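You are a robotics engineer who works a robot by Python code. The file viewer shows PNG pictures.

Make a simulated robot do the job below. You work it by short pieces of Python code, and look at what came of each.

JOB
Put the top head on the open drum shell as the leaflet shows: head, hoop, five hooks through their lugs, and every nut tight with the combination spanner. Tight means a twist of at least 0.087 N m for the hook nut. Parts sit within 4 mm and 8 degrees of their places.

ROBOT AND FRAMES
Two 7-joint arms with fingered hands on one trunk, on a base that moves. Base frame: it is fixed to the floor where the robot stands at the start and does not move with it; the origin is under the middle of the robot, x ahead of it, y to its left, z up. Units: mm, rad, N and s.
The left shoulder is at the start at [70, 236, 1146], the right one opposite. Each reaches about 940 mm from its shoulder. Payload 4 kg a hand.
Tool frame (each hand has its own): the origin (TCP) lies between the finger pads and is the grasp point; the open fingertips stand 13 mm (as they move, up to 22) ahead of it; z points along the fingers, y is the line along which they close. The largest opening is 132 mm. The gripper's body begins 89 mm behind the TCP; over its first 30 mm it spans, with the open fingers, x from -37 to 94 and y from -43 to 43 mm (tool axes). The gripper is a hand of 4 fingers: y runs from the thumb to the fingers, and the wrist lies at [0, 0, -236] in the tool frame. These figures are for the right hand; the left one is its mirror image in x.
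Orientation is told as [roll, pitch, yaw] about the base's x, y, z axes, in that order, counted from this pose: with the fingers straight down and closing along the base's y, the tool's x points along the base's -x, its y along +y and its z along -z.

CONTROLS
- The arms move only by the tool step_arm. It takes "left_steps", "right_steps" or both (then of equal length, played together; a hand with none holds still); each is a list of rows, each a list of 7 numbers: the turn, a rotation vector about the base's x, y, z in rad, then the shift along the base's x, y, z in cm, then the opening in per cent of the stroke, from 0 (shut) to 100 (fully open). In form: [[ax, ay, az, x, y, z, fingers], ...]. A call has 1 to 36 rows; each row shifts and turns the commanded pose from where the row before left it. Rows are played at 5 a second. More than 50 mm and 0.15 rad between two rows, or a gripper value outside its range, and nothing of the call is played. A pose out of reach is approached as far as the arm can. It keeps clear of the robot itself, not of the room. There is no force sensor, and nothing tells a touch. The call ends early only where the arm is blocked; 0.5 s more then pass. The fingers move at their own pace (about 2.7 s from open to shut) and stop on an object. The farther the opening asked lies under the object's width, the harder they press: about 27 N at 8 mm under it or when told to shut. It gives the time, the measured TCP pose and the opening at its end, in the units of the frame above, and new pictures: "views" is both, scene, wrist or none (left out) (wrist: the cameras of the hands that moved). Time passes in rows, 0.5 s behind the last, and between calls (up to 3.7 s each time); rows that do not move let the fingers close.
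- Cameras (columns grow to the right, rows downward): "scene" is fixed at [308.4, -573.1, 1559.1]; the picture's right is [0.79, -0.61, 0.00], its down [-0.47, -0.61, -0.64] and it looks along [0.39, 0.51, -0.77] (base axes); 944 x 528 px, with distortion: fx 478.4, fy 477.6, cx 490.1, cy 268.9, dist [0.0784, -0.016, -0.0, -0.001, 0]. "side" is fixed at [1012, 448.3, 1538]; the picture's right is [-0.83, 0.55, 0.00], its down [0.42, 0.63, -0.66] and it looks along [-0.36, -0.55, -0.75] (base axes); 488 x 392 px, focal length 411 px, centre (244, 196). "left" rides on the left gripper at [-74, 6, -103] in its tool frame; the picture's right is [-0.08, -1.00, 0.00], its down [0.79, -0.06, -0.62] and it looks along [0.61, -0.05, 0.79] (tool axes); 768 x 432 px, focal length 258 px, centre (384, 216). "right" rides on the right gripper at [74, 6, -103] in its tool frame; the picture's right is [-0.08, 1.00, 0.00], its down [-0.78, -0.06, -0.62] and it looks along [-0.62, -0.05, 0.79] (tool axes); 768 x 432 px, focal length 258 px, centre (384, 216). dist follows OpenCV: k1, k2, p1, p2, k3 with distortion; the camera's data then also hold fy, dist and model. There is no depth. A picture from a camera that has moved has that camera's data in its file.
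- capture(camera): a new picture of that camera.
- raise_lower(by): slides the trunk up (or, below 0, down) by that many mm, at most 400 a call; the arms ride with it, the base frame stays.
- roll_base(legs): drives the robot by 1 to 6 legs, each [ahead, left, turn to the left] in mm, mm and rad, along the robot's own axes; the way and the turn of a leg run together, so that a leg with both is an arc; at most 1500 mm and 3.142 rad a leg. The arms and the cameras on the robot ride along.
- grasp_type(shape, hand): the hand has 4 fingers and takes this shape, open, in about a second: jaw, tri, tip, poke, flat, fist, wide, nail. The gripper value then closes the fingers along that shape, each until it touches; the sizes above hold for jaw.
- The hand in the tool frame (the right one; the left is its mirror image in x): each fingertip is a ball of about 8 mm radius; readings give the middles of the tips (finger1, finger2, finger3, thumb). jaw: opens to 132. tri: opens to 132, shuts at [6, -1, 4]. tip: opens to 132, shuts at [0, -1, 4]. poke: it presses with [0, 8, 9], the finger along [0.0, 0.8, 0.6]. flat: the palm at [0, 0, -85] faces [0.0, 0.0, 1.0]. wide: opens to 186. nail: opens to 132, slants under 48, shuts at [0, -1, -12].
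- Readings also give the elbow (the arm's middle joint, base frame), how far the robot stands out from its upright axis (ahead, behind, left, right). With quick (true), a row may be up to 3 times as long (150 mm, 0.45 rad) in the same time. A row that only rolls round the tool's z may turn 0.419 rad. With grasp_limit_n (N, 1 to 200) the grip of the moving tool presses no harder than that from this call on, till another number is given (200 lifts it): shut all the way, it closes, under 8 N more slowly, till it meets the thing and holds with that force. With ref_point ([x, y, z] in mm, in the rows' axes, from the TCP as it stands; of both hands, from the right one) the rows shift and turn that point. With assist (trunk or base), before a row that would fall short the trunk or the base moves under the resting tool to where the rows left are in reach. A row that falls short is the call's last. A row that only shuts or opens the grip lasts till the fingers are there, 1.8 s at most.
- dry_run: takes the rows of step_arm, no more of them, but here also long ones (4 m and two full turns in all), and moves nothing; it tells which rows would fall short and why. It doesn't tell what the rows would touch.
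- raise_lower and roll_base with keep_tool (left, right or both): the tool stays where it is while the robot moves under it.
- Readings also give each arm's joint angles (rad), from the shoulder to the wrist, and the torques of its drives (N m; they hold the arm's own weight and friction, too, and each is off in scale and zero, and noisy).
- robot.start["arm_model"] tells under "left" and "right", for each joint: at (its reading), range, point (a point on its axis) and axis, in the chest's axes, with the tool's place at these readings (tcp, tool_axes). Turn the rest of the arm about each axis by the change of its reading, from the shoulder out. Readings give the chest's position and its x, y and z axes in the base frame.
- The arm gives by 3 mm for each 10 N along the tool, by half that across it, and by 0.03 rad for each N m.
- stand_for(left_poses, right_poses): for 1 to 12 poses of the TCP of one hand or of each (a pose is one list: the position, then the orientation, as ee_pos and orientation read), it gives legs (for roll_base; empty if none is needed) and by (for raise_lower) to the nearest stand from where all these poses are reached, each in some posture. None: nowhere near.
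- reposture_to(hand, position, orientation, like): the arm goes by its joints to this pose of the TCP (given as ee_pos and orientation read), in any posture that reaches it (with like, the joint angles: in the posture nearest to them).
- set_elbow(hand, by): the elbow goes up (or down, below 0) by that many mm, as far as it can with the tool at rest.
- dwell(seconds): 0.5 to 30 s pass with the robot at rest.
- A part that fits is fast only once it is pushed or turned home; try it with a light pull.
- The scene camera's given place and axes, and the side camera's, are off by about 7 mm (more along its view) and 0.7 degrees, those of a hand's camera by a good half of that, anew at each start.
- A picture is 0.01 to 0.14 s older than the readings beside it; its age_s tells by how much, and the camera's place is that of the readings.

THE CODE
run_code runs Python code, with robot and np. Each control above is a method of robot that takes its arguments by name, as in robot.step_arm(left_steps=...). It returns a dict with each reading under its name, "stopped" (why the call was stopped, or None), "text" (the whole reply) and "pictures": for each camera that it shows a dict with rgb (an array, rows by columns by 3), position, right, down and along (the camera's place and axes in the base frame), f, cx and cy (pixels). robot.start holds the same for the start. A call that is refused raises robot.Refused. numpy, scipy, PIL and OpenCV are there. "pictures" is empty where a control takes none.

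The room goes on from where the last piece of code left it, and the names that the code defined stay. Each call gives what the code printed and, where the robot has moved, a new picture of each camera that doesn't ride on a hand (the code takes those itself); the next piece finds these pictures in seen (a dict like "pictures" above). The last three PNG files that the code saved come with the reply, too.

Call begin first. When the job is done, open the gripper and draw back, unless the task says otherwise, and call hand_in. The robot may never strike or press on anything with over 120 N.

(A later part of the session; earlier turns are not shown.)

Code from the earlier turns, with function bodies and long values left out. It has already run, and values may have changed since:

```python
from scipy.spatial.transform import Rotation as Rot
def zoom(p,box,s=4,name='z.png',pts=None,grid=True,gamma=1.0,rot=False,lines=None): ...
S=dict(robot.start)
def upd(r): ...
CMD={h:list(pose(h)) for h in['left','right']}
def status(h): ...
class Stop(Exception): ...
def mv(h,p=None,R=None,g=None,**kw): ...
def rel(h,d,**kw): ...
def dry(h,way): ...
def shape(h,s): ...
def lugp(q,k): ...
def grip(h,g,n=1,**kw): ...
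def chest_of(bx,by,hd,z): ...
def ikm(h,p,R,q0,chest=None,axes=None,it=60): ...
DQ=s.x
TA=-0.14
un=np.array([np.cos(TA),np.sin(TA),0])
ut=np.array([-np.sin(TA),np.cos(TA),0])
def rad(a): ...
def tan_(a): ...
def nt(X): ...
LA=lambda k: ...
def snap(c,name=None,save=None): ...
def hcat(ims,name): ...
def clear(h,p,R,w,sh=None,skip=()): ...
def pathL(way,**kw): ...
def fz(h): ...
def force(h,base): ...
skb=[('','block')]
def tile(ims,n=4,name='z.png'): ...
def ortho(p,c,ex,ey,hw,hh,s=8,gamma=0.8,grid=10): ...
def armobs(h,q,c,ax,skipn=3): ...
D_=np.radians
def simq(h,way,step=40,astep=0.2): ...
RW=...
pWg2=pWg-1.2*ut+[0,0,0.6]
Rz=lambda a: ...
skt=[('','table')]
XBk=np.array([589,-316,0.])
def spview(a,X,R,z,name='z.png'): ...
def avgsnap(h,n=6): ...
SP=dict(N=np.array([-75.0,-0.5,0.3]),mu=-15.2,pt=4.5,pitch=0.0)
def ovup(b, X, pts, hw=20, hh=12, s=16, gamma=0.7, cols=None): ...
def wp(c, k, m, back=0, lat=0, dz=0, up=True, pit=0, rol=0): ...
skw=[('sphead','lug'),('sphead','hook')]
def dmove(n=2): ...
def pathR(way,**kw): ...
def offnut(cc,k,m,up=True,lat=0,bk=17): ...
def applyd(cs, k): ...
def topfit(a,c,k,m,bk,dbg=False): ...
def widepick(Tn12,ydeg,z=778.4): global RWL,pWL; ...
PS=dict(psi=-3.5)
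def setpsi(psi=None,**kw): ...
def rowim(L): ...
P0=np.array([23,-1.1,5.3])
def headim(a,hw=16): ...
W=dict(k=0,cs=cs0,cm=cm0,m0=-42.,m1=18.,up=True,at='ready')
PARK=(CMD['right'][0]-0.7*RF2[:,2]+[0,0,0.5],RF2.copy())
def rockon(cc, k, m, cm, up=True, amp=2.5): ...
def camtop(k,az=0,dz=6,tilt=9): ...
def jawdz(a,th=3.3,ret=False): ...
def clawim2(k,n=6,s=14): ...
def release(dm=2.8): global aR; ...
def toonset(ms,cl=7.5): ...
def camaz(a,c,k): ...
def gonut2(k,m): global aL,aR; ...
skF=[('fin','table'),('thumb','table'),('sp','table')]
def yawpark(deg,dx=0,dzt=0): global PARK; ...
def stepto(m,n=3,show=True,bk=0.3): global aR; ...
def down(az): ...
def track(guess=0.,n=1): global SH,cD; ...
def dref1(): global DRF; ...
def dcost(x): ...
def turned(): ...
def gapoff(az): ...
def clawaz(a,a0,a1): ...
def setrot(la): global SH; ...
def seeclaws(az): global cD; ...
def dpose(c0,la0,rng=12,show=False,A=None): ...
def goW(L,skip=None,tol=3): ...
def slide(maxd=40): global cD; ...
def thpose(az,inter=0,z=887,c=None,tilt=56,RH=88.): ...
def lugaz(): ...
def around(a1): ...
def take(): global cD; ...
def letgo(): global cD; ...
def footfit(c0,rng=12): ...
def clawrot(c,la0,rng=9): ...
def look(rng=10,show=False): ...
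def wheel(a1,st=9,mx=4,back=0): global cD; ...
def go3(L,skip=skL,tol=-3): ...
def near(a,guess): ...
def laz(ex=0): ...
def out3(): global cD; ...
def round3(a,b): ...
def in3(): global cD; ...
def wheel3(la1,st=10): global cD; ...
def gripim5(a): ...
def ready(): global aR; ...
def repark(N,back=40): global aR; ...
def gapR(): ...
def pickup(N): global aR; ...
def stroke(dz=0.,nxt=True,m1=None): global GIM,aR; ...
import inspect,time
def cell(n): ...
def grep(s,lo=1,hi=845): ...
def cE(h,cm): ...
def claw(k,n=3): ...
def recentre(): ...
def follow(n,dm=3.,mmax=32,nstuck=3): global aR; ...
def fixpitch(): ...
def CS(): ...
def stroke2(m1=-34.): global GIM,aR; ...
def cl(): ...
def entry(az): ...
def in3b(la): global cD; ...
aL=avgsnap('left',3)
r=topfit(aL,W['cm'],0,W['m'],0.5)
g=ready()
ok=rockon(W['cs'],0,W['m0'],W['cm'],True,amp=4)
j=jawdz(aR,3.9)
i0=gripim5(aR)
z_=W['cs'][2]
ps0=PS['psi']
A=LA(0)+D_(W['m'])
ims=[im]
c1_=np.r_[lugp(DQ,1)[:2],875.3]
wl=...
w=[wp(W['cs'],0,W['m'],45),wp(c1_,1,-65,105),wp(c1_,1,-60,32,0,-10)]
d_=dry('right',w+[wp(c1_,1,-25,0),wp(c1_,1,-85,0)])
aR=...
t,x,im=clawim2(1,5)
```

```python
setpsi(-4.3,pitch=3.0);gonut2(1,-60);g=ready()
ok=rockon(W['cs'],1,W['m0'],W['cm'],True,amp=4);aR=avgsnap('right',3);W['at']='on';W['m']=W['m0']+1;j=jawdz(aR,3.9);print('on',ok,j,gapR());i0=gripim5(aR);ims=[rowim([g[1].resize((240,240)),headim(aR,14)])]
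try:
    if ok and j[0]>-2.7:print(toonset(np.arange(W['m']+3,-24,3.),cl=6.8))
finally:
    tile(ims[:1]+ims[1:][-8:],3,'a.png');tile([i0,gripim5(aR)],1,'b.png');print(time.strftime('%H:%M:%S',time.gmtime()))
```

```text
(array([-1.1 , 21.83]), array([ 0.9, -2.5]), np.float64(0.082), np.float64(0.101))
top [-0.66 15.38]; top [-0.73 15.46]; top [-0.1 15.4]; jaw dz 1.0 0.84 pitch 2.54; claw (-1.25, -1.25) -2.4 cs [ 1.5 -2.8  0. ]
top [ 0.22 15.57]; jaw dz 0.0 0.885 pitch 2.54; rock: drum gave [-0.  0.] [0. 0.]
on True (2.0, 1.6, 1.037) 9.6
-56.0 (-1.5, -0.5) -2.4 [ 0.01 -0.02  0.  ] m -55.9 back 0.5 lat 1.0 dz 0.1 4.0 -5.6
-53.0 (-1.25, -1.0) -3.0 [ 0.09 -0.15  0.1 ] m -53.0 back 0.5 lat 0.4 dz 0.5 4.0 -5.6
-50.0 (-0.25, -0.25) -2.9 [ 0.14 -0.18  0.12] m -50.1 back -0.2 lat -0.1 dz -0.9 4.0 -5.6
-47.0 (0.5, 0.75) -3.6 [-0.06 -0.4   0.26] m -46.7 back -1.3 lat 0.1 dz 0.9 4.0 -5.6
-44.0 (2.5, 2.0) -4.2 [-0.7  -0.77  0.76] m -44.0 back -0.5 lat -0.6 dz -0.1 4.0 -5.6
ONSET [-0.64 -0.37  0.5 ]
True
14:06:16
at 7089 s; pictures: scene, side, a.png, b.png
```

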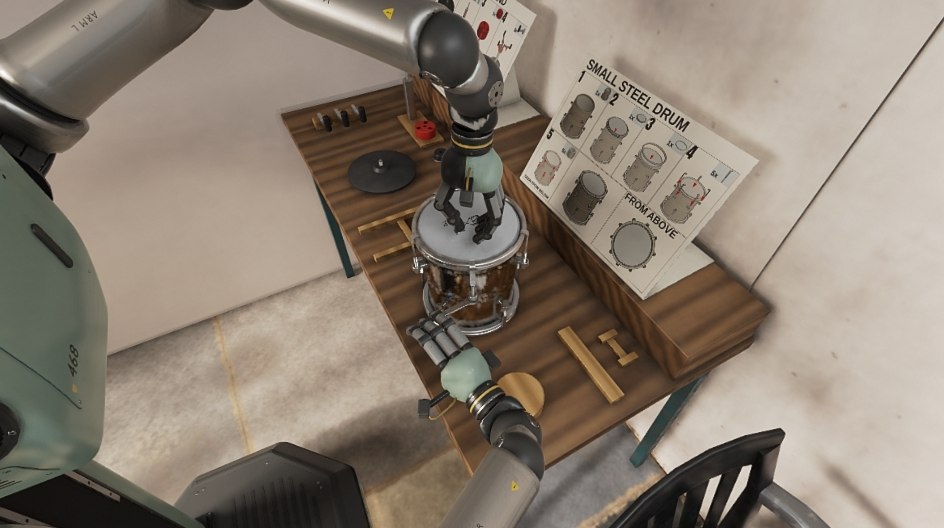

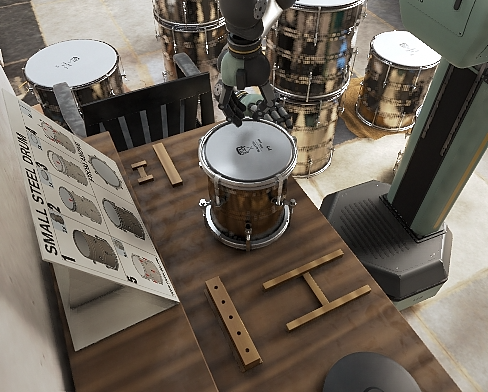

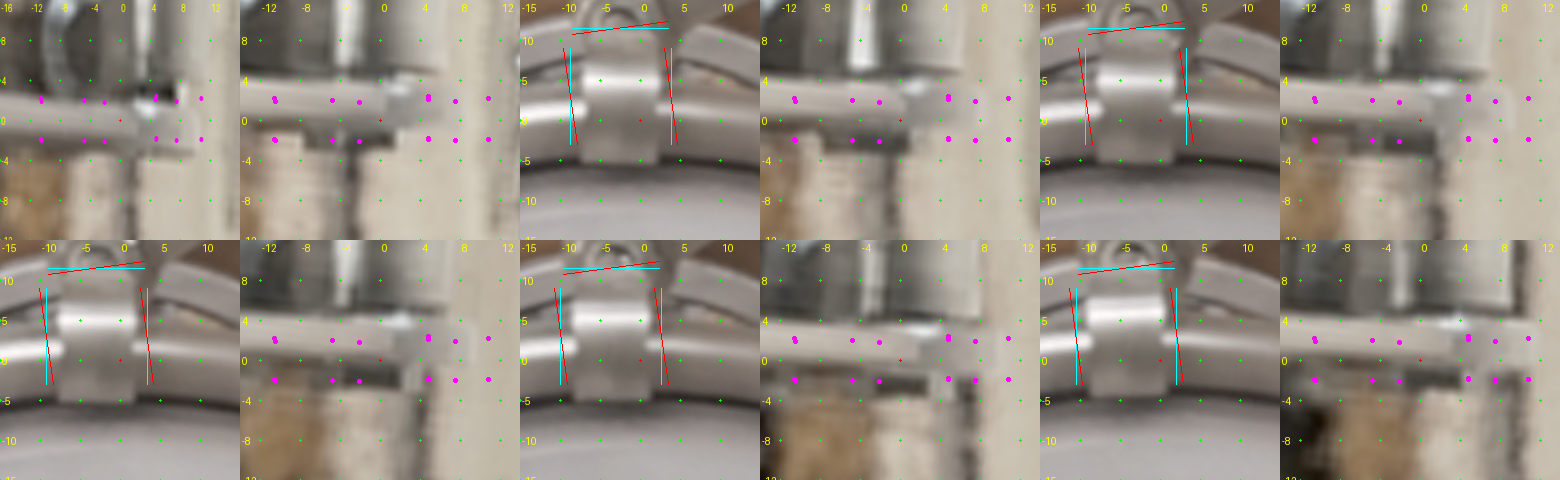

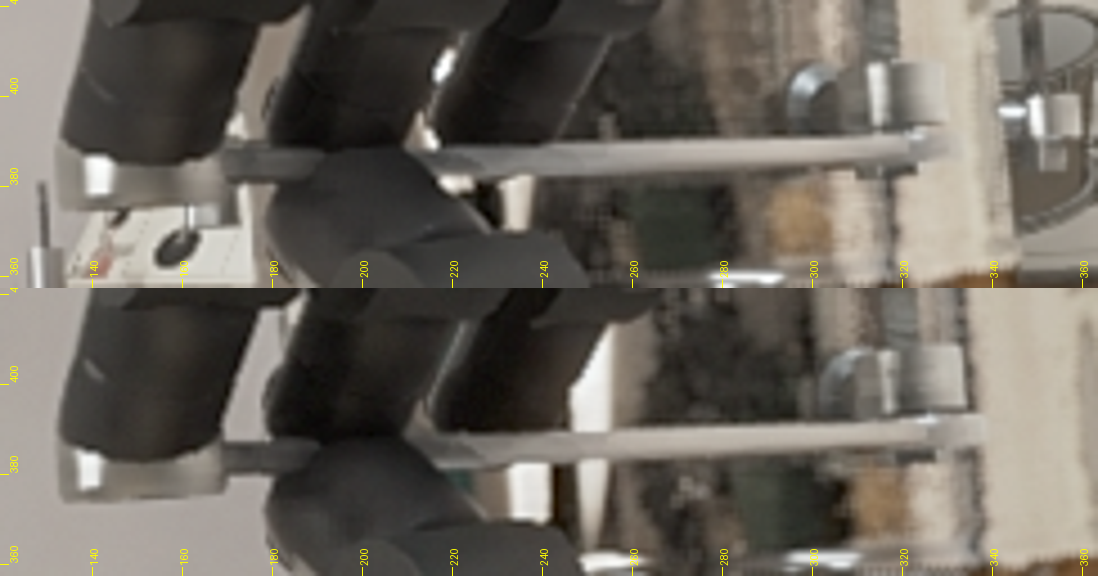

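```python
ims=[];d0=dmove(1);c_,d=stepto(-40.5);print('moved',d-d0)
z_=W['cs'][2];x=DRF['x'].copy();applyd([],1);W['m']-=np.degrees(x[2]/100);ps0=PS['psi'];setpsi(-5.6);W['m']+=-5.6-ps0;A=LA(1)+D_(W['m']);W['cs']=np.r_[(CMD['right'][0]+CMD['right'][1]@SP['N']-0.3*rad(A))[:2],z_]
ims=release(dm=3.0);assert W['at']=='off';t,x,im=clawim2(1,5);print(t,x);im.save('a.png')
c1_=np.r_[lugp(DQ,1)[:2],875.3];pathR([wp(W['cs'],1,W['m'],35),wp(c1_,1,-62,105)],step=25,quiet=True,skip=skw,tol=4);aR=avgsnap('right',2);gripim5(aR).save('b.png')
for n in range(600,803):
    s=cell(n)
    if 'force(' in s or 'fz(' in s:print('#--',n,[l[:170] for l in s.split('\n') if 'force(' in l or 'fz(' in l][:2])
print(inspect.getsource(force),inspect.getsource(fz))
```

```text
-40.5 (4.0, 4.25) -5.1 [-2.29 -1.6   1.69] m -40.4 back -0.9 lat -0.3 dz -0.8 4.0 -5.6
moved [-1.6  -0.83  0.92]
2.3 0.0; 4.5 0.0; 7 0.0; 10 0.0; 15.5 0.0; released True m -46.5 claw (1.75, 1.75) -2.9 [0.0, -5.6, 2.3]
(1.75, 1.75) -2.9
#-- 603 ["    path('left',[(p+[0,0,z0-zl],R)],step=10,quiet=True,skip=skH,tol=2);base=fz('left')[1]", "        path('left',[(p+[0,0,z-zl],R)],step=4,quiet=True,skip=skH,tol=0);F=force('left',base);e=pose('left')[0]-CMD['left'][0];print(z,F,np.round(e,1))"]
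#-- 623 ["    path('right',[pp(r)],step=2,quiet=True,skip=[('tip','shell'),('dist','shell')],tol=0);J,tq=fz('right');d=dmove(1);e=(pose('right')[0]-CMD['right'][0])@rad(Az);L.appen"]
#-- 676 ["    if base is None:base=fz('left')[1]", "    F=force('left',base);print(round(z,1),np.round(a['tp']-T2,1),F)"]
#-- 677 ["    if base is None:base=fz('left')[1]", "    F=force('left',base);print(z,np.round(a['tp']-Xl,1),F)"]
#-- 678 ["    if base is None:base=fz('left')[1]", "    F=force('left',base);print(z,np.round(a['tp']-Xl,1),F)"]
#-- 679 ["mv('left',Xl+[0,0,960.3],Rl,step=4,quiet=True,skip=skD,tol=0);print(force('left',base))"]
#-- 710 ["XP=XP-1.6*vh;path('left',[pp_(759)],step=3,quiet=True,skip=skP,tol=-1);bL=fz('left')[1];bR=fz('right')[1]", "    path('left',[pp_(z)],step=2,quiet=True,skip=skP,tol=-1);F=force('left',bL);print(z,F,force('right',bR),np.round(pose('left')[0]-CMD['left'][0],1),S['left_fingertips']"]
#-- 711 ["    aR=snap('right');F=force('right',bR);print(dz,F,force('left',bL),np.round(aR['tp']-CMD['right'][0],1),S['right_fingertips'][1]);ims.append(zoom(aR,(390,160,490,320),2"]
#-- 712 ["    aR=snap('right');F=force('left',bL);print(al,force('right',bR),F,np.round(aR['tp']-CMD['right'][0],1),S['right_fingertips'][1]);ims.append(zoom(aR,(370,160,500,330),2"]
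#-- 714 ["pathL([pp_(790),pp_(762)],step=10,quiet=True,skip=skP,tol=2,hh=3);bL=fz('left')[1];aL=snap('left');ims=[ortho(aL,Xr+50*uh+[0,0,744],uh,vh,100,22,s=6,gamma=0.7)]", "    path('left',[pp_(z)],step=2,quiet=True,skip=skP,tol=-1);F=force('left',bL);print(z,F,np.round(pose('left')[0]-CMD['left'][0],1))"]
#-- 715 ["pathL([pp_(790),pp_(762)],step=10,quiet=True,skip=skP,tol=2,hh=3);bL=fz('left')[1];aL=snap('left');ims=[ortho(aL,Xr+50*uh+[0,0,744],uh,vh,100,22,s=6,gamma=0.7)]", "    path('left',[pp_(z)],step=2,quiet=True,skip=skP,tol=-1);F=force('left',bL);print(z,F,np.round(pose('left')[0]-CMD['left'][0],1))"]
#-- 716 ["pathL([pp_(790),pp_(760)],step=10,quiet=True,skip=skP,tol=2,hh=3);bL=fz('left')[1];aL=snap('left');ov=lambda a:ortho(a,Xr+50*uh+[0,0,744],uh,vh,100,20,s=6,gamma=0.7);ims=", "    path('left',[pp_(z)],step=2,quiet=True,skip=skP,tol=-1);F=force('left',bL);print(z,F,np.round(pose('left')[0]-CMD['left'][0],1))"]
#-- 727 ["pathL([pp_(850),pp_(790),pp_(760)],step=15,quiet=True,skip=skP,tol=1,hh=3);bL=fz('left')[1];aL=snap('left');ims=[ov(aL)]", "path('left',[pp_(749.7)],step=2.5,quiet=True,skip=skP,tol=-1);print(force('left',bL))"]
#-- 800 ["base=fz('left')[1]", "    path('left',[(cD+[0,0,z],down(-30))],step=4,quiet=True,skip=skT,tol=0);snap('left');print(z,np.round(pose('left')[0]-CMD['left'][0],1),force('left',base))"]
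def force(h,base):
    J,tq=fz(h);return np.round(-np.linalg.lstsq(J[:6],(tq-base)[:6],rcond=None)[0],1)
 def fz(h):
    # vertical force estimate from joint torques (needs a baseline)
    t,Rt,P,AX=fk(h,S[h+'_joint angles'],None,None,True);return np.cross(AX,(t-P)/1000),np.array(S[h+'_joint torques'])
at 7098 s; pictures: scene, side, a.png, b.png
```

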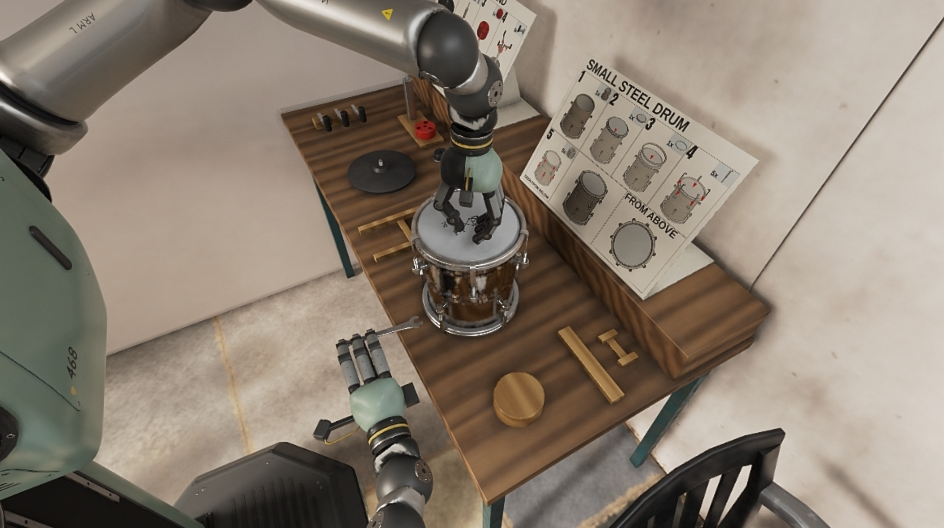

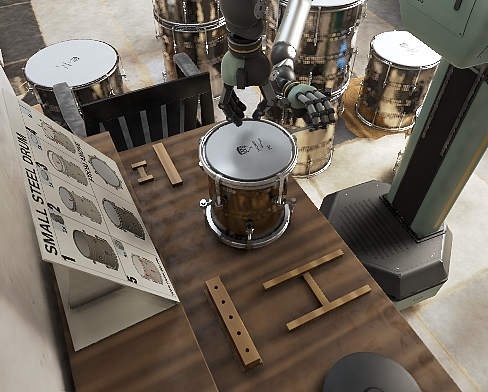

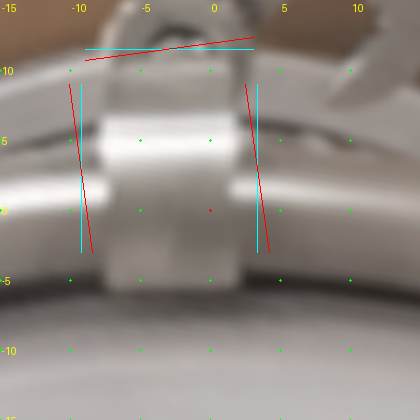

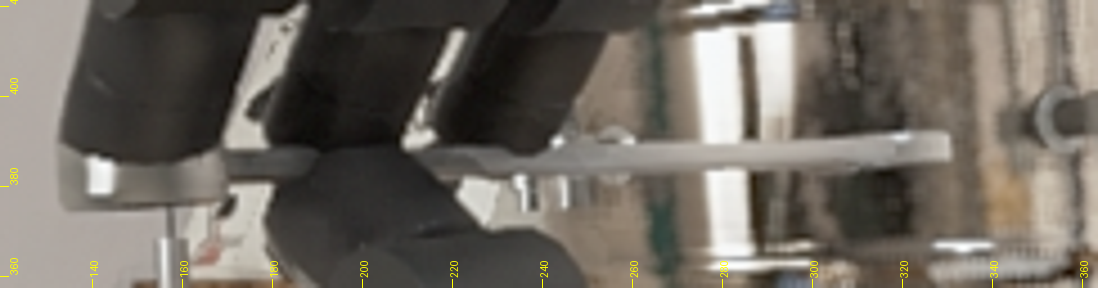

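```python
pathL([(CMD['left'][0]+[0,0,30],CMD['left'][1])],quiet=True)
w=[(PARK[0]+[-70,-120,130],PARK[1]),(PARK[0]+[-15,0,80],PARK[1]),(PARK[0]+[0,0,14],PARK[1])];d_=dry('right',w);print(d_[:40],simq('right',w));assert d_.startswith('every')
pathR(w,step=25,quiet=True,skip=skw+skF,tol=2);pathR([(PARK[0]+[0,0,1.3],PARK[1])],step=3,quiet=True,skip=skF,tol=0,hh=5);grip('right',7,3,grasp_limit_n=6);grip('right',11,2);gripim5(avgsnap('right',2)).save('a.png');print(S['right_fingertips'])
g=[n for n in grep("'nail'",560,803)];print(g)
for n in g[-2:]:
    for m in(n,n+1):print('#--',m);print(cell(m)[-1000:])
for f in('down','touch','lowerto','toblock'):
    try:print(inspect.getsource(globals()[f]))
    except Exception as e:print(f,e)
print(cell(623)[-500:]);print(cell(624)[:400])
```

```text
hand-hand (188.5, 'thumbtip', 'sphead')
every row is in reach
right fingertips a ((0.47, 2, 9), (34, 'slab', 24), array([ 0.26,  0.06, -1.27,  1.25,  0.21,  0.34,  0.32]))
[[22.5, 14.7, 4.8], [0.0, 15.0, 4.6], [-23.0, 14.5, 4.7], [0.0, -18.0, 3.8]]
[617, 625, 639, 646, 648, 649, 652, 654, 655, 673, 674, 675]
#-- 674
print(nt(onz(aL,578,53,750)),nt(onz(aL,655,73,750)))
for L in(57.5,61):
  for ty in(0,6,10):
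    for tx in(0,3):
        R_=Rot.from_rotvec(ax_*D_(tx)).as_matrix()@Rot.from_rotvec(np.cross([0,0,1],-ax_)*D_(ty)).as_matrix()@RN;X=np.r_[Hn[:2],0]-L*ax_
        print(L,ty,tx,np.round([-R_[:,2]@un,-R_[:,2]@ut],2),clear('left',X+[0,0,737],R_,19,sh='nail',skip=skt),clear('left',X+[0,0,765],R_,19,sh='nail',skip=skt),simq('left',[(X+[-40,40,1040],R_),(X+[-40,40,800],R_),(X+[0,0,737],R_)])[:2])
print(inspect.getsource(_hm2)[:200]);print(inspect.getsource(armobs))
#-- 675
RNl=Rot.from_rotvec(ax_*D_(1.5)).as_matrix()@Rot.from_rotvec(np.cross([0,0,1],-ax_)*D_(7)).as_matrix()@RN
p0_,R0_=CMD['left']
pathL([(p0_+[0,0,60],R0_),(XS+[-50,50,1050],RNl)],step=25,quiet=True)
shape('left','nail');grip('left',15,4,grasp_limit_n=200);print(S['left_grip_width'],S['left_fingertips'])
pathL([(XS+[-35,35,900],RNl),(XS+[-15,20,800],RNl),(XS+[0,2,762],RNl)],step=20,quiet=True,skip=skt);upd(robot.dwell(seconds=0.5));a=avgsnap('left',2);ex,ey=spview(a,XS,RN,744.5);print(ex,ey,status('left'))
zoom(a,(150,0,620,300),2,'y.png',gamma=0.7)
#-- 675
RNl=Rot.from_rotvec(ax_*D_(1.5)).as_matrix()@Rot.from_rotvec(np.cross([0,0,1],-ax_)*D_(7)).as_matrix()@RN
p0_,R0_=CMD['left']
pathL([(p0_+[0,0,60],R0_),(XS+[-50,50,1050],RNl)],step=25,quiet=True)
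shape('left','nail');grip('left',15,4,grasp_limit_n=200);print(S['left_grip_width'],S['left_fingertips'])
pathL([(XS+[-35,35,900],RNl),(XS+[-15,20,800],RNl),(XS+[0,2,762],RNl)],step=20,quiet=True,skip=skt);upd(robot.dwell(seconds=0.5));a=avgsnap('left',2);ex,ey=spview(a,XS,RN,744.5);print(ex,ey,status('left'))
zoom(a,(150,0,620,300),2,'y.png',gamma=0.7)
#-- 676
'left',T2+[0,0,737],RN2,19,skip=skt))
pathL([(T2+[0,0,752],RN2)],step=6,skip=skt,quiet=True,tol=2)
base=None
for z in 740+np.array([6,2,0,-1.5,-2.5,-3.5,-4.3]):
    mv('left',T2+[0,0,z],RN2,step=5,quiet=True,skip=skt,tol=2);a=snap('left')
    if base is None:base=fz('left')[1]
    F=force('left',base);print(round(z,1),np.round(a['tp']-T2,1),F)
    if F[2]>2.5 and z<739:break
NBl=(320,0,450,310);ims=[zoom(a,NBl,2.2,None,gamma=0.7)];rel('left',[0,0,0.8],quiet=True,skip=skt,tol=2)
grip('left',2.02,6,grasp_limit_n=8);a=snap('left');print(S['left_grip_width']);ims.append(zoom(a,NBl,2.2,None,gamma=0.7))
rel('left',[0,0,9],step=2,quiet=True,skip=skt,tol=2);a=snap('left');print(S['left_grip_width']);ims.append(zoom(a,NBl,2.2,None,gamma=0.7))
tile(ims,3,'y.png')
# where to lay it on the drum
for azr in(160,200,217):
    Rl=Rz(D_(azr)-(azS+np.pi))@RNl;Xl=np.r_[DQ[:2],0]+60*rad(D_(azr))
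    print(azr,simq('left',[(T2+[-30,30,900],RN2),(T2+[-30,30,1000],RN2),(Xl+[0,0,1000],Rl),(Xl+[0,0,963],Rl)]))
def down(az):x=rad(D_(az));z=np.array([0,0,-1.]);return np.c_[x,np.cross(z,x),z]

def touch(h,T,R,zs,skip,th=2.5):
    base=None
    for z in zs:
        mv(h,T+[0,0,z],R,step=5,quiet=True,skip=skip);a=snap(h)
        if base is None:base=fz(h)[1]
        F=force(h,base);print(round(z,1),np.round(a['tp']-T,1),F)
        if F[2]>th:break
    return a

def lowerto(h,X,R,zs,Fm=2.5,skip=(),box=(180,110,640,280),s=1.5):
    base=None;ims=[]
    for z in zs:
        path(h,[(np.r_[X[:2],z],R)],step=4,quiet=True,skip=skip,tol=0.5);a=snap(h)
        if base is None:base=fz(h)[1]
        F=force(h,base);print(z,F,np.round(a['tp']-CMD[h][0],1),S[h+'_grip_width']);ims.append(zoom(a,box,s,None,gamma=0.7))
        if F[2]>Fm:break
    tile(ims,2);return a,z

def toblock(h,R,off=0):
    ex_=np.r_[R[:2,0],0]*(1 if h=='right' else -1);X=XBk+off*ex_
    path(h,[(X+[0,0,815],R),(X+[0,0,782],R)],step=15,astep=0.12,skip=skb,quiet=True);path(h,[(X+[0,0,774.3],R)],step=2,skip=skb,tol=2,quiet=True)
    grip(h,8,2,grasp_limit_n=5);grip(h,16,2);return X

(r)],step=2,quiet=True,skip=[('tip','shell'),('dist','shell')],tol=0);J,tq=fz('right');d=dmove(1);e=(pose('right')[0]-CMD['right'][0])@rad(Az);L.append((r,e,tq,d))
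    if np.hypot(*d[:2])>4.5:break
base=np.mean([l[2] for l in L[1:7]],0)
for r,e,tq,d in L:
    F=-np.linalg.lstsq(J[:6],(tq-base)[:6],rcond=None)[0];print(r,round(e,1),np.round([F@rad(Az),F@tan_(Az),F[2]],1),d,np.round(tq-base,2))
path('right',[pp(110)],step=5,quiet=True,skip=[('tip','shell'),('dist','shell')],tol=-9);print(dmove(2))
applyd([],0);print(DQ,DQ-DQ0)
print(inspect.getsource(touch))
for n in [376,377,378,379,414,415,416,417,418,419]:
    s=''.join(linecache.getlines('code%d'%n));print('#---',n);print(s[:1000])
at 7107 s; pictures: scene, side, a.png
```

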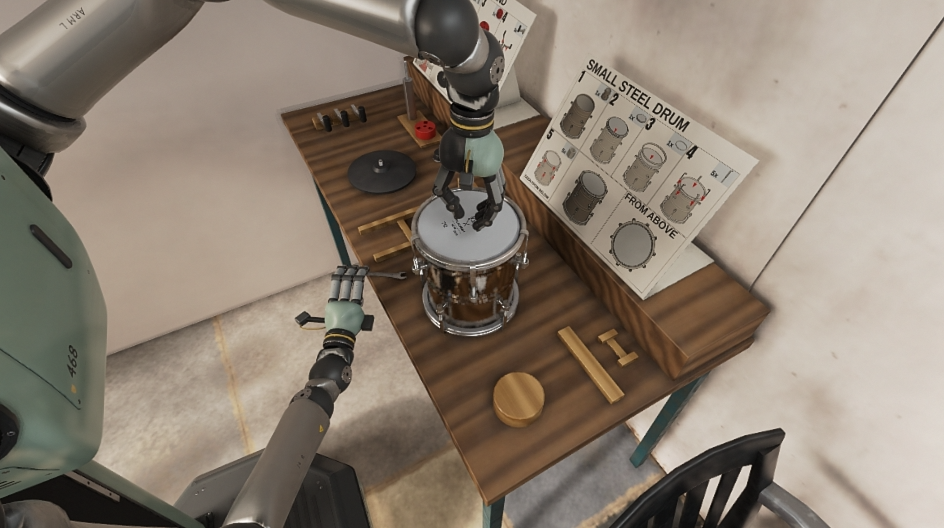

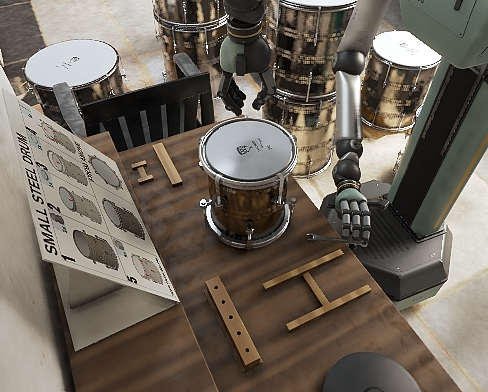

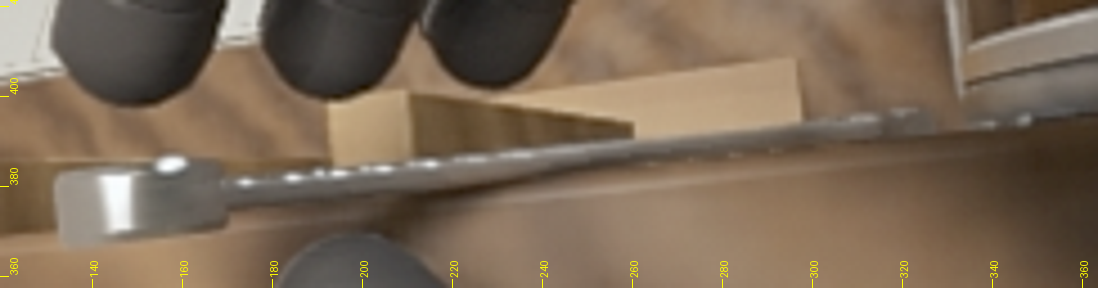

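```python
HOLD=False;vP=np.r_[PARK[1][:2,2],0];vP/=np.linalg.norm(vP);setpsi(-1.8,pitch=0)
Xr_=PARK[0]+PARK[1]@P0;Hn=PARK[0]+PARK[1]@SP['N'];ax_=np.r_[(Hn-Xr_)[:2],0];ax_/=np.linalg.norm(ax_);azS=np.degrees(np.arctan2(ax_[1],ax_[0]));XS=np.r_[Hn[:2],0]-57.5*ax_;print(Xr_,Hn,azS,XS,nt(XS))
pathR([(PARK[0]+[0,0,1]-50*vP,PARK[1])],step=10,quiet=True,skip=skF,tol=0)
w=[(PARK[0]-50*vP+[0,-40,160],PARK[1],25),(np.array([470,-170,1000.]),PARK[1],25),(np.array([480,-300,1060.]),PARK[1],25)];s_=simq('right',w);d_=dry('right',w);print(d_[:40],s_)
if d_.startswith('every') and s_[1][0]>12:pathR(w,step=45,quiet=True)
for ty in(0,4,8):
    R_=Rot.from_rotvec(np.cross([0,0,1],-ax_)*D_(ty)).as_matrix()@down(azS)
    print(ty,np.round(-R_[:,2],2),[clear('left',XS+[0,0,z],R_,19,sh='nail',skip=skt) for z in(737,765,800,850)],simq('left',[(XS-50*ax_+[0,0,1040],R_),(XS-40*ax_+[0,0,800],R_),(XS+[0,0,737],R_)]))
print(skt,pWg2,np.round(RW,2),nt(pWg2))
for n_ in(855.7,850,846):
  for tl in(0,8,15):
    R_=Rot.from_rotvec(-ut*D_(tl)).as_matrix()@down(np.degrees(TA)-90);X=n_*un-230*ut+[0,0,752];print(n_,tl,np.round(R_[:,2]@un,2),clear('left',X,R_,3,sh='nail',skip=skt),clear('left',X,R_,16,sh='nail',skip=skt))
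R_=Rot.from_rotvec(-ut*D_(8)).as_matrix()@down(np.degrees(TA)-90);X=852*un-230*ut+[0,0,752]
for b in[(135,-140,-0.3),(150,-200,-0.3),(165,-170,-0.14),(150,-200,-0.45),(170,-120,-0.3)]:
    c,ax=chest_of(*b,1200);q=np.array(S['left_joint angles']);o=[]
    for dX in([-100,20,280],[-30,0,130],[0,0,0]):q,mg,j=ikm('left',X+dX,R_,q,c,ax,it=60);o.append((round(float(mg),2),j,armobs('left',q,c,ax)[:2]))
    print(b,o)
```

```text
[478.498 149.371 740.68 ] [571.284  66.809 740.646] -41.6630941984272 [528.327 105.032   0.   ] [508.502 177.729   0.   ]
every row is in reach
right fingertips a ((0.26, 4, 11), (13, 'stack', 6), array([ 0.29,  1.36, -0.72,  2.19,  0.15,  0.41,  1.17]))
0 [-0. -0.  1.] [(-4.5, 'thumbdist', 'hrest'), (17.3, 'thumbdist', 'hrest'), (38.3, 'box', 'hoop'), (48.5, 'box', 'hoop')] ((0.17, 5, 7), (57, 'hrest', 24), array([ 1.62,  0.78, -2.15,  1.84, -1.04, -0.1 ,  0.49]))
4 [-0.05  0.05  1.  ] [(-5.3, 'thumbdist', 'hrest'), (16.9, 'thumbdist', 'hrest'), (48.1, 'box', 'hoop'), (59.1, 'box', 'hoop')] ((0.17, 5, 7), (56, 'hrest', 24), array([ 1.6 ,  0.85, -2.12,  1.89, -1.  , -0.17,  0.46]))
8 [-0.1   0.09  0.99] [(-6.2, 'thumbdist', 'hrest'), (16.5, 'thumbdist', 'hrest'), (48.2, 'thumbtip', 'hrest'), (69.6, 'box', 'hoop')] ((0.17, 5, 7), (55, 'hrest', 24), array([ 1.57,  0.91, -2.09,  1.93, -0.95, -0.24,  0.43]))
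[('', 'table')] [ 812.33  -345.493  757.795] [[-1.    0.02  0.06]
 [ 0.02  1.   -0.  ]
 [-0.06  0.   -1.  ]] [ 852.593 -228.757  757.795]
855.7 0 0.0 (-22.5, 'thumb', 'shelf') (-26.0, 'thumb', 'shelf')
855.7 8 0.14 (-16.8, 'thumb', 'shelf') (-20.3, 'thumb', 'shelf')
855.7 15 0.26 (-16.7, 'sparedist', 'nutrest') (-14.7, 'thumb', 'shelf')
850 0 0.0 (-16.8, 'thumb', 'shelf') (-20.3, 'thumb', 'shelf')
850 8 0.14 (-11.1, 'thumb', 'shelf') (-14.6, 'thumb', 'shelf')
850 15 0.26 (-13.4, 'sparedist', 'nutrest') (-9.0, 'thumb', 'shelf')
846 0 0.0 (-12.8, 'thumb', 'shelf') (-16.3, 'thumb', 'shelf')
846 8 0.14 (-7.4, 'sparedist', 'nutrest') (-10.6, 'thumb', 'shelf')
846 15 0.26 (-9.4, 'sparedist', 'nutrest') (-5.0, 'thumb', 'shelf')
(135, -140, -0.3) [(0.36, 3, (194, 'hoop')), (0.26, 2, (116, 'leaflet')), (-0.04, 3, (12, 'shelf'))]
(150, -200, -0.3) [(0.37, 3, (194, 'hoop')), (0.37, 3, (116, 'leaflet')), (0.39, 2, (12, 'shelf'))]
(165, -170, -0.14) [(0.25, 2, (194, 'hoop')), (0.13, 2, (116, 'leaflet')), (-0.06, 2, (12, 'shelf'))]
(150, -200, -0.45) [(0.33, 3, (194, 'hoop')), (0.36, 3, (116, 'leaflet')), (0.42, 3, (12, 'shelf'))]
(170, -120, -0.3) [(0.32, 2, (194, 'hoop')), (0.24, 2, (116, 'leaflet')), (0.08, 2, (12, 'shelf'))]
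at 7112 s; pictures: scene, side
```

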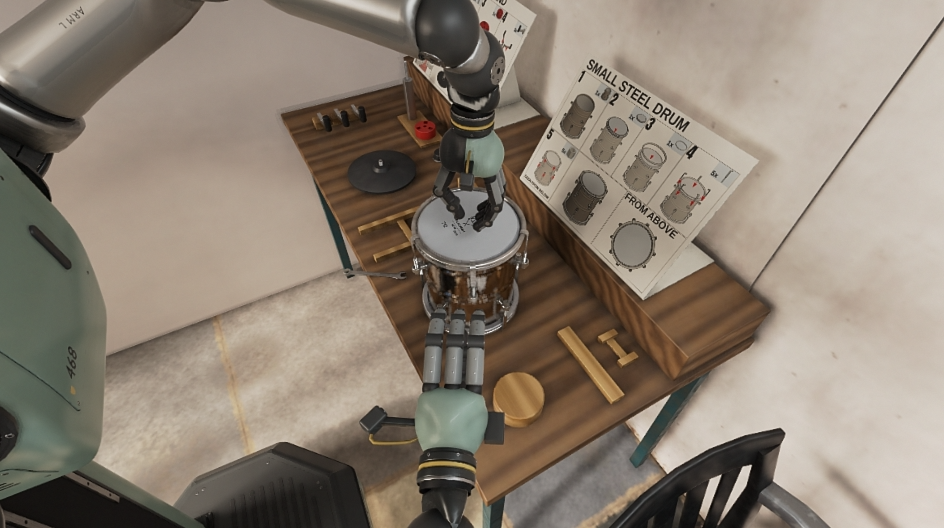

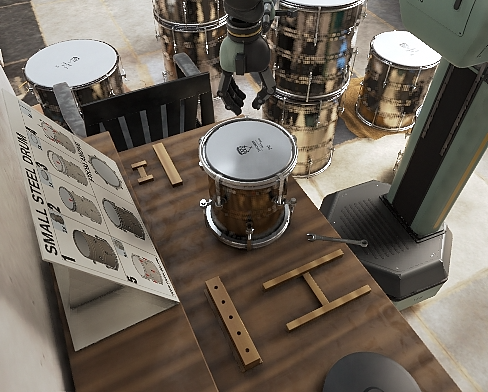

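```python
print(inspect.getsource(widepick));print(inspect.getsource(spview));g=grep('widepick(',1,803);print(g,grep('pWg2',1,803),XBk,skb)
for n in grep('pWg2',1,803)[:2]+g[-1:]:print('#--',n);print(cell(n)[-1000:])
for tx in(4,8,12):
    R_=Rot.from_rotvec(ax_*D_(tx)).as_matrix()@Rot.from_rotvec(np.cross([0,0,1],-ax_)*D_(3)).as_matrix()@down(azS);print(tx,np.round(-R_[:,2],2),[clear('left',XS+L*ax_+[0,0,736],R_,19,sh='nail',skip=skt) for L in(0,4)],clear('left',XS+[0,0,737],R_,19,sh='nail',skip=[('tip','table'),('dist','table')]))
RB=down(np.degrees(TA)-90);XB=np.array([589,-316,775.])
for b in[(135,-140,-0.3),(152,-117,0),(150,-140,-0.14),(130,-120,-0.14)]:
    c,ax=chest_of(*b,1200);q=np.array(S['left_joint angles']);o=[]
    for dX in([0,0,250],[0,0,100],[0,0,0]):q,mg,j=ikm('left',XB+dX,RB,q,c,ax,it=60);o.append((round(float(mg),2),j,armobs('left',q,c,ax)[:2]))
    q=np.array(S['right_joint angles'])
    for X in(XB+[0,0,200],XB,pWg2+[-30,0,120],pWg2):q,mg,j=ikm('right',X,RW,q,c,ax,it=80);o.append((round(float(mg),2),j,armobs('right',q,c,ax)[:2]))
    print(b,o)
print(clear('left',XB,RB,19,sh='nail',skip=skb),status('right'))
```

```text
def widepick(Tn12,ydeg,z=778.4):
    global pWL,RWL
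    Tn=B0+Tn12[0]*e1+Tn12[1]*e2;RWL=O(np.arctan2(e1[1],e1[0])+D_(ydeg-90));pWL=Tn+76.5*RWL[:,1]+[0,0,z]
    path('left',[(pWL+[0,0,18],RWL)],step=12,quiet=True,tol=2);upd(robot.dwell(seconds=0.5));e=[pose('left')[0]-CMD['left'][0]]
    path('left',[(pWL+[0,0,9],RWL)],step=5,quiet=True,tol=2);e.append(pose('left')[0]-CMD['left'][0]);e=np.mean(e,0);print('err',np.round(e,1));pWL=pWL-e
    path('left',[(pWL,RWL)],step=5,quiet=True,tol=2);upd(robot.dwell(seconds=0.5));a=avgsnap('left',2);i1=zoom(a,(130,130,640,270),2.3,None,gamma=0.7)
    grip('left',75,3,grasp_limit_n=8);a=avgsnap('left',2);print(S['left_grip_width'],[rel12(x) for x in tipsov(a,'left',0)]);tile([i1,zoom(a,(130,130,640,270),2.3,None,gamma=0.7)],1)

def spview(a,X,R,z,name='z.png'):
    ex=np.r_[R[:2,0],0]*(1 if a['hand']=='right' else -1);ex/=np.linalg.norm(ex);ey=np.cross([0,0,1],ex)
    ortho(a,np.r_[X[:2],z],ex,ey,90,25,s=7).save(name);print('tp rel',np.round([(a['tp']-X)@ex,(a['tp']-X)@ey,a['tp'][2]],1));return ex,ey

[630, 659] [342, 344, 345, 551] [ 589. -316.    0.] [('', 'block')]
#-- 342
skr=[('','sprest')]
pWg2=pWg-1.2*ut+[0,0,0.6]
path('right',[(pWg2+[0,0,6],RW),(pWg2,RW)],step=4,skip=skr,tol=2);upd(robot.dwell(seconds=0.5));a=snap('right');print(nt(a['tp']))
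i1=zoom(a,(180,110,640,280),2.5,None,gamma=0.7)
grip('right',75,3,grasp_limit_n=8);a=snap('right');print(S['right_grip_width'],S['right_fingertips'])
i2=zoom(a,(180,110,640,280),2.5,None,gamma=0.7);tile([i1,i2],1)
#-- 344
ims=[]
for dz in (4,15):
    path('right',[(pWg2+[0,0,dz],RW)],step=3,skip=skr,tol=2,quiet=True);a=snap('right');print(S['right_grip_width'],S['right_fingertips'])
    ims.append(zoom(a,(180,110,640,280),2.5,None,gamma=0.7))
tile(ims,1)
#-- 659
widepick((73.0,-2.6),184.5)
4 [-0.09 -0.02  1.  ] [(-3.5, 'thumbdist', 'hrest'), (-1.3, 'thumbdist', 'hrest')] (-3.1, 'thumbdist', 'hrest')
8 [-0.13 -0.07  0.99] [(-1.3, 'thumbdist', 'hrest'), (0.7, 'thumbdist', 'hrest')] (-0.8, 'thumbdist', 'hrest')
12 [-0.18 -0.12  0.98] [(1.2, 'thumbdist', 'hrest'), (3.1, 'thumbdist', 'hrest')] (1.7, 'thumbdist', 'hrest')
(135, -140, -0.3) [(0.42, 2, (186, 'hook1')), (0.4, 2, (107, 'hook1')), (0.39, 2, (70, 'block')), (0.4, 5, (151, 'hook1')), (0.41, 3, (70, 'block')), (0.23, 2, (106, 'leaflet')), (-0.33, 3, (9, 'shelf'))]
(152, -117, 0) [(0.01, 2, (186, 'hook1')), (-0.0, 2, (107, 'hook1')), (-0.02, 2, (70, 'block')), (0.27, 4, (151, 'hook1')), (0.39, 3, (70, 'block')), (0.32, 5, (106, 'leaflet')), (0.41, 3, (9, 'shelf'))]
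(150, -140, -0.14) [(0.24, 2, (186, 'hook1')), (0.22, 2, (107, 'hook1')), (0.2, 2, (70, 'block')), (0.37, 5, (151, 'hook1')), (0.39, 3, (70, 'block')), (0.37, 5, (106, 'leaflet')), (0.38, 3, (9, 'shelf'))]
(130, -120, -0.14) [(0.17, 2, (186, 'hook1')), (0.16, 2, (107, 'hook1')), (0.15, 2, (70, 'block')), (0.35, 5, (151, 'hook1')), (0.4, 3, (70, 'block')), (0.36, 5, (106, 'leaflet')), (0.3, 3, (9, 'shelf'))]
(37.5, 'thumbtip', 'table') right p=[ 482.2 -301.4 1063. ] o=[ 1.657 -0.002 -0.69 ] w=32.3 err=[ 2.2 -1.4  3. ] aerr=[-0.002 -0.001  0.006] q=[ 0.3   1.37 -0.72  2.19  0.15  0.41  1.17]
at 7112 s; pictures: none, as the robot has not moved
```

```python
w=[(np.array([470,-170,1000.]),PARK[1],12),(PARK[0]-50*vP+[0,-40,160],PARK[1],12),(PARK[0]+[0,0,1]-50*vP,PARK[1],12),(PARK[0]+[0,0,1]-25*vP,PARK[1],12)];d_=dry('right',w);print(d_[:40],simq('right',w));assert d_.startswith('every')
pathR(w,step=40,quiet=True,skip=skF,tol=2,hh=5);pathR([(PARK[0]+[0,0,1],PARK[1],12)],step=6,quiet=True,skip=skF,tol=0,hh=5)
yawpark(0.8,0);pathR([(PARK[0]+[0,0,1.3],PARK[1],7)],step=3,quiet=True,skip=skF,tol=0,hh=5);grip('right',7,2,grasp_limit_n=6);i0=gripim5(avgsnap('right',2))
i1=pickup(6);HOLD=True;assert gapR()>15
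PARK=(PARK[0]-30*ut,PARK[1]);pathR([(PARK[0]+[0,0,12],PARK[1])],step=8,quiet=True,skip=skF+skw,tol=0,hh=5)
pathR([(PARK[0]+[0,0,1.3],PARK[1])],step=3,quiet=True,skip=skF+skw,tol=0,hh=5);grip('right',7,3,grasp_limit_n=6);grip('right',11,2);tile([i0,i1,gripim5(avgsnap('right',2))],1,'a.png');HOLD=False
pathR([(PARK[0]+[0,0,1]-50*vP,PARK[1])],step=10,quiet=True,skip=skF,tol=0)
w=[(PARK[0]-50*vP+[0,-30,160],PARK[1],25),(np.array([480,-170,1000.]),PARK[1],25),(np.array([490,-300,1060.]),PARK[1],25)];s_=simq('right',w);d_=dry('right',w);print(d_[:40],s_);assert d_.startswith('every') and s_[1][0]>10
pathR(w,step=45,quiet=True)
Xr_=PARK[0]+PARK[1]@P0;Hn=PARK[0]+PARK[1]@SP['N'];ax_=np.r_[(Hn-Xr_)[:2],0];ax_/=np.linalg.norm(ax_);azS=np.degrees(np.arctan2(ax_[1],ax_[0]));XS=np.r_[Hn[:2],0]-57.5*ax_
RN=down(azS);RNl=Rot.from_rotvec(np.cross([0,0,1],-ax_)*D_(3)).as_matrix()@RN;print(XS,[clear('left',XS+[0,0,z],RNl,19,sh='nail',skip=skt) for z in(736,765,800,850)])
wl=[(XS-50*ax_+[0,0,1050],RNl)];print(dry('left',wl)[:40],simq('left',wl));pathL(wl,step=35,quiet=True)
shape('left','nail');grip('left',15,4,grasp_limit_n=200);print(S['left_grip_width'],S['left_fingertips'])
wl=[(XS-35*ax_+[0,0,900],RNl),(XS-15*ax_+[0,0,800],RNl),(XS+[0,0,762],RNl)];print(dry('left',wl)[:40],simq('left',wl))
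pathL(wl,step=20,quiet=True,skip=skt); upd(robot.dwell(seconds=0.5)); a=avgsnap('left',3); ex,ey=spview(a,XS,RN,743,'b.png'); print(ex, ey, status('left'))
```

```text
every row is in reach
right fingertips a ((0.27, 4, 1), (12, 'stack', 6), array([ 0.22,  0.11, -1.25,  1.27,  0.2 ,  0.38,  0.31]))
[[22.9, 9.1, 5.1], [-0.1, 9.9, 4.9], [-23.6, 8.8, 4.8], [-0.6, -9.0, 2.3]]
gap 18.9
every row is in reach
right fingertips a ((0.3, 4, 10), (16, 'stack', 6), array([ 0.33,  1.33, -0.72,  2.15,  0.1 ,  0.43,  1.17]))
[524.751  76.029   0.   ] [(18.9, 'thumb', 'hrest'), (33.5, 'box', 'flange'), (24.9, 'box', 'hoop'), (39.2, 'box', 'hoop')]
every row is in reach
left fingertips at ((0.21, 5, 7), (145, 'shell', 24), array([ 2.59,  0.84, -2.28,  2.2 , -1.25,  0.53,  0.72]))
hand-hand (149.7, 'cam', 'fintip')
19.9 [[-23.6, 100.9, -10.3], [-0.1, 17.6, -10.6], [23.1, 102.6, -12.4], [0.5, -19.7, -12.4]]
every row is in reach
left fingertips at ((0.25, 5, 0), (53, 'low4', 24), array([ 1.68,  0.76, -2.15,  1.92, -1.03, -0.12,  0.6 ]))
hand-hand (289.7, 'sparetip', 'fintip')
tp rel [  3.4  -0.5 762.7]
[-0.756  0.654 -0.   ] [-0.654 -0.756  0.   ] left p=[522.4  78.9 763.1] o=[0.001 0.05  2.429] w=19.9 err=[-2.4  2.9  1.1] aerr=[0.001 0.002 0.001] q=[ 1.69  0.78 -2.14  1.94 -1.04 -0.12  0.61]
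at 7145 s; pictures: scene, side, a.png, b.png
```

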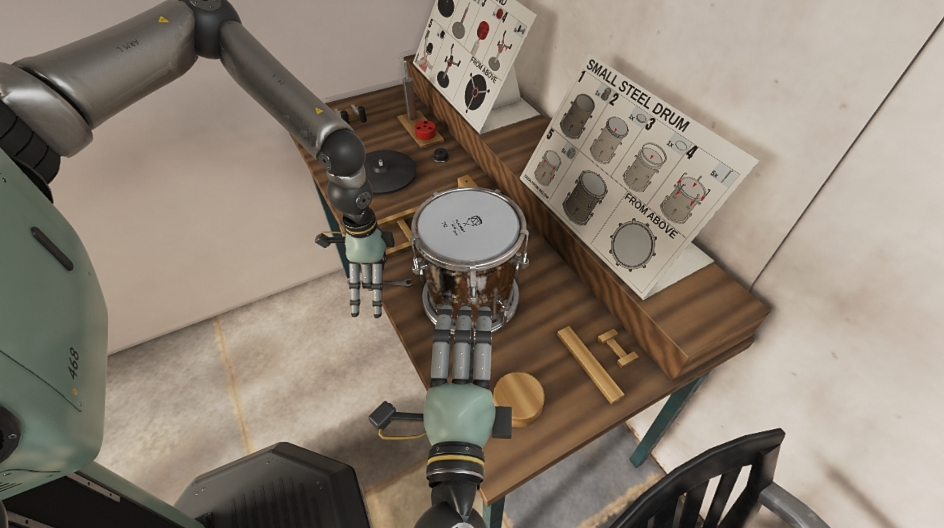

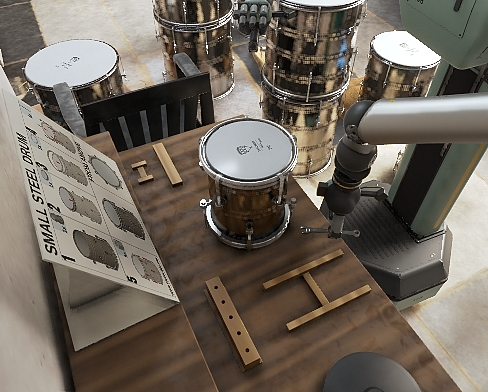

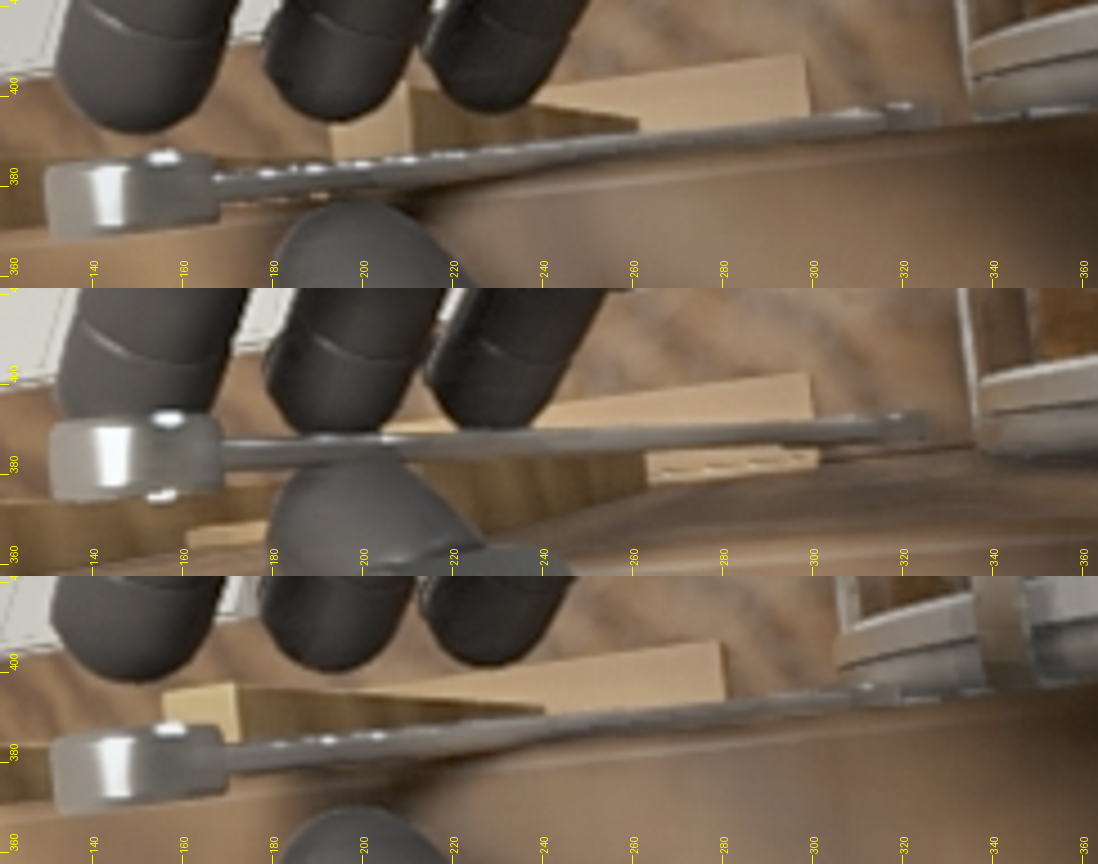

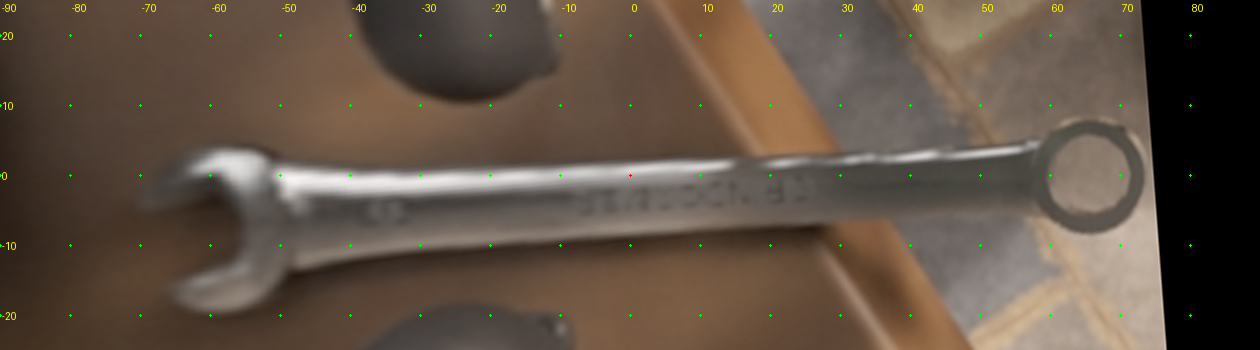

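```python
T2=XS-5.6*ex-2.0*ey;RN2=Rz(D_(3.2))@RNl;print(clear('left',T2+[0,0,737],RN2,19,sh='nail',skip=skt))
pathL([(T2+[0,0,752],RN2)],step=6,skip=skt,quiet=True,tol=2);upd(robot.dwell(seconds=0.5));a=avgsnap('left',2);spview(a,T2,Rz(D_(3.2))@RN,744,'b.png')
base=None
for z in 740+np.array([6,2,0,-1.5,-2.5,-3.5,-4.3]):
    mv('left',T2+[0,0,z],RN2,step=5,quiet=True,skip=skt,tol=2);a=snap('left')
    if base is None:base=fz('left')[1]
    F=force('left',base);print(round(z,1),np.round(a['tp']-T2,1),F)
    if F[2]>2.5 and z<739:break
NBl=(320,0,450,310);ims=[zoom(a,NBl,2.2,None,gamma=0.7)];rel('left',[0,0,0.8],quiet=True,skip=skt,tol=2)
grip('left',2.02,6,grasp_limit_n=8);a=snap('left');print(S['left_grip_width']);ims.append(zoom(a,NBl,2.2,None,gamma=0.7))
rel('left',[0,0,9],step=2,quiet=True,skip=skt,tol=2);a=snap('left');print(S['left_grip_width']);ims.append(zoom(a,NBl,2.2,None,gamma=0.7))
tile(ims,3,'a.png')
```

```text
(19.5, 'thumb', 'hrest')
hand-hand (316.0, 'wrist', 'fintip')
tp rel [  2.    0.1 752. ]
746.0 [ -1.    1.1 745.6] [-0. -0. -0.]
742.0 [ -0.6   1.5 741.3] [ 0.2 -0.3  0.2]
740.0 [ -0.3   1.8 738.6] [ 0.1 -1.8 -0.6]
738.5 [ -1.4   2.4 738.4] [ 1.9 -0.4 -2.6]
737.5 [ -1.3   2.2 738.4] [ 0.8 -1.  -1.9]
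736.5 [ -1.3   2.2 738.1] [ 0.7  0.7 -0.5]
735.7 [ -1.    1.8 737.1] [-0.6  0.6  3. ]
4.3
4.0
at 7154 s; pictures: scene, side, b.png, a.png
```

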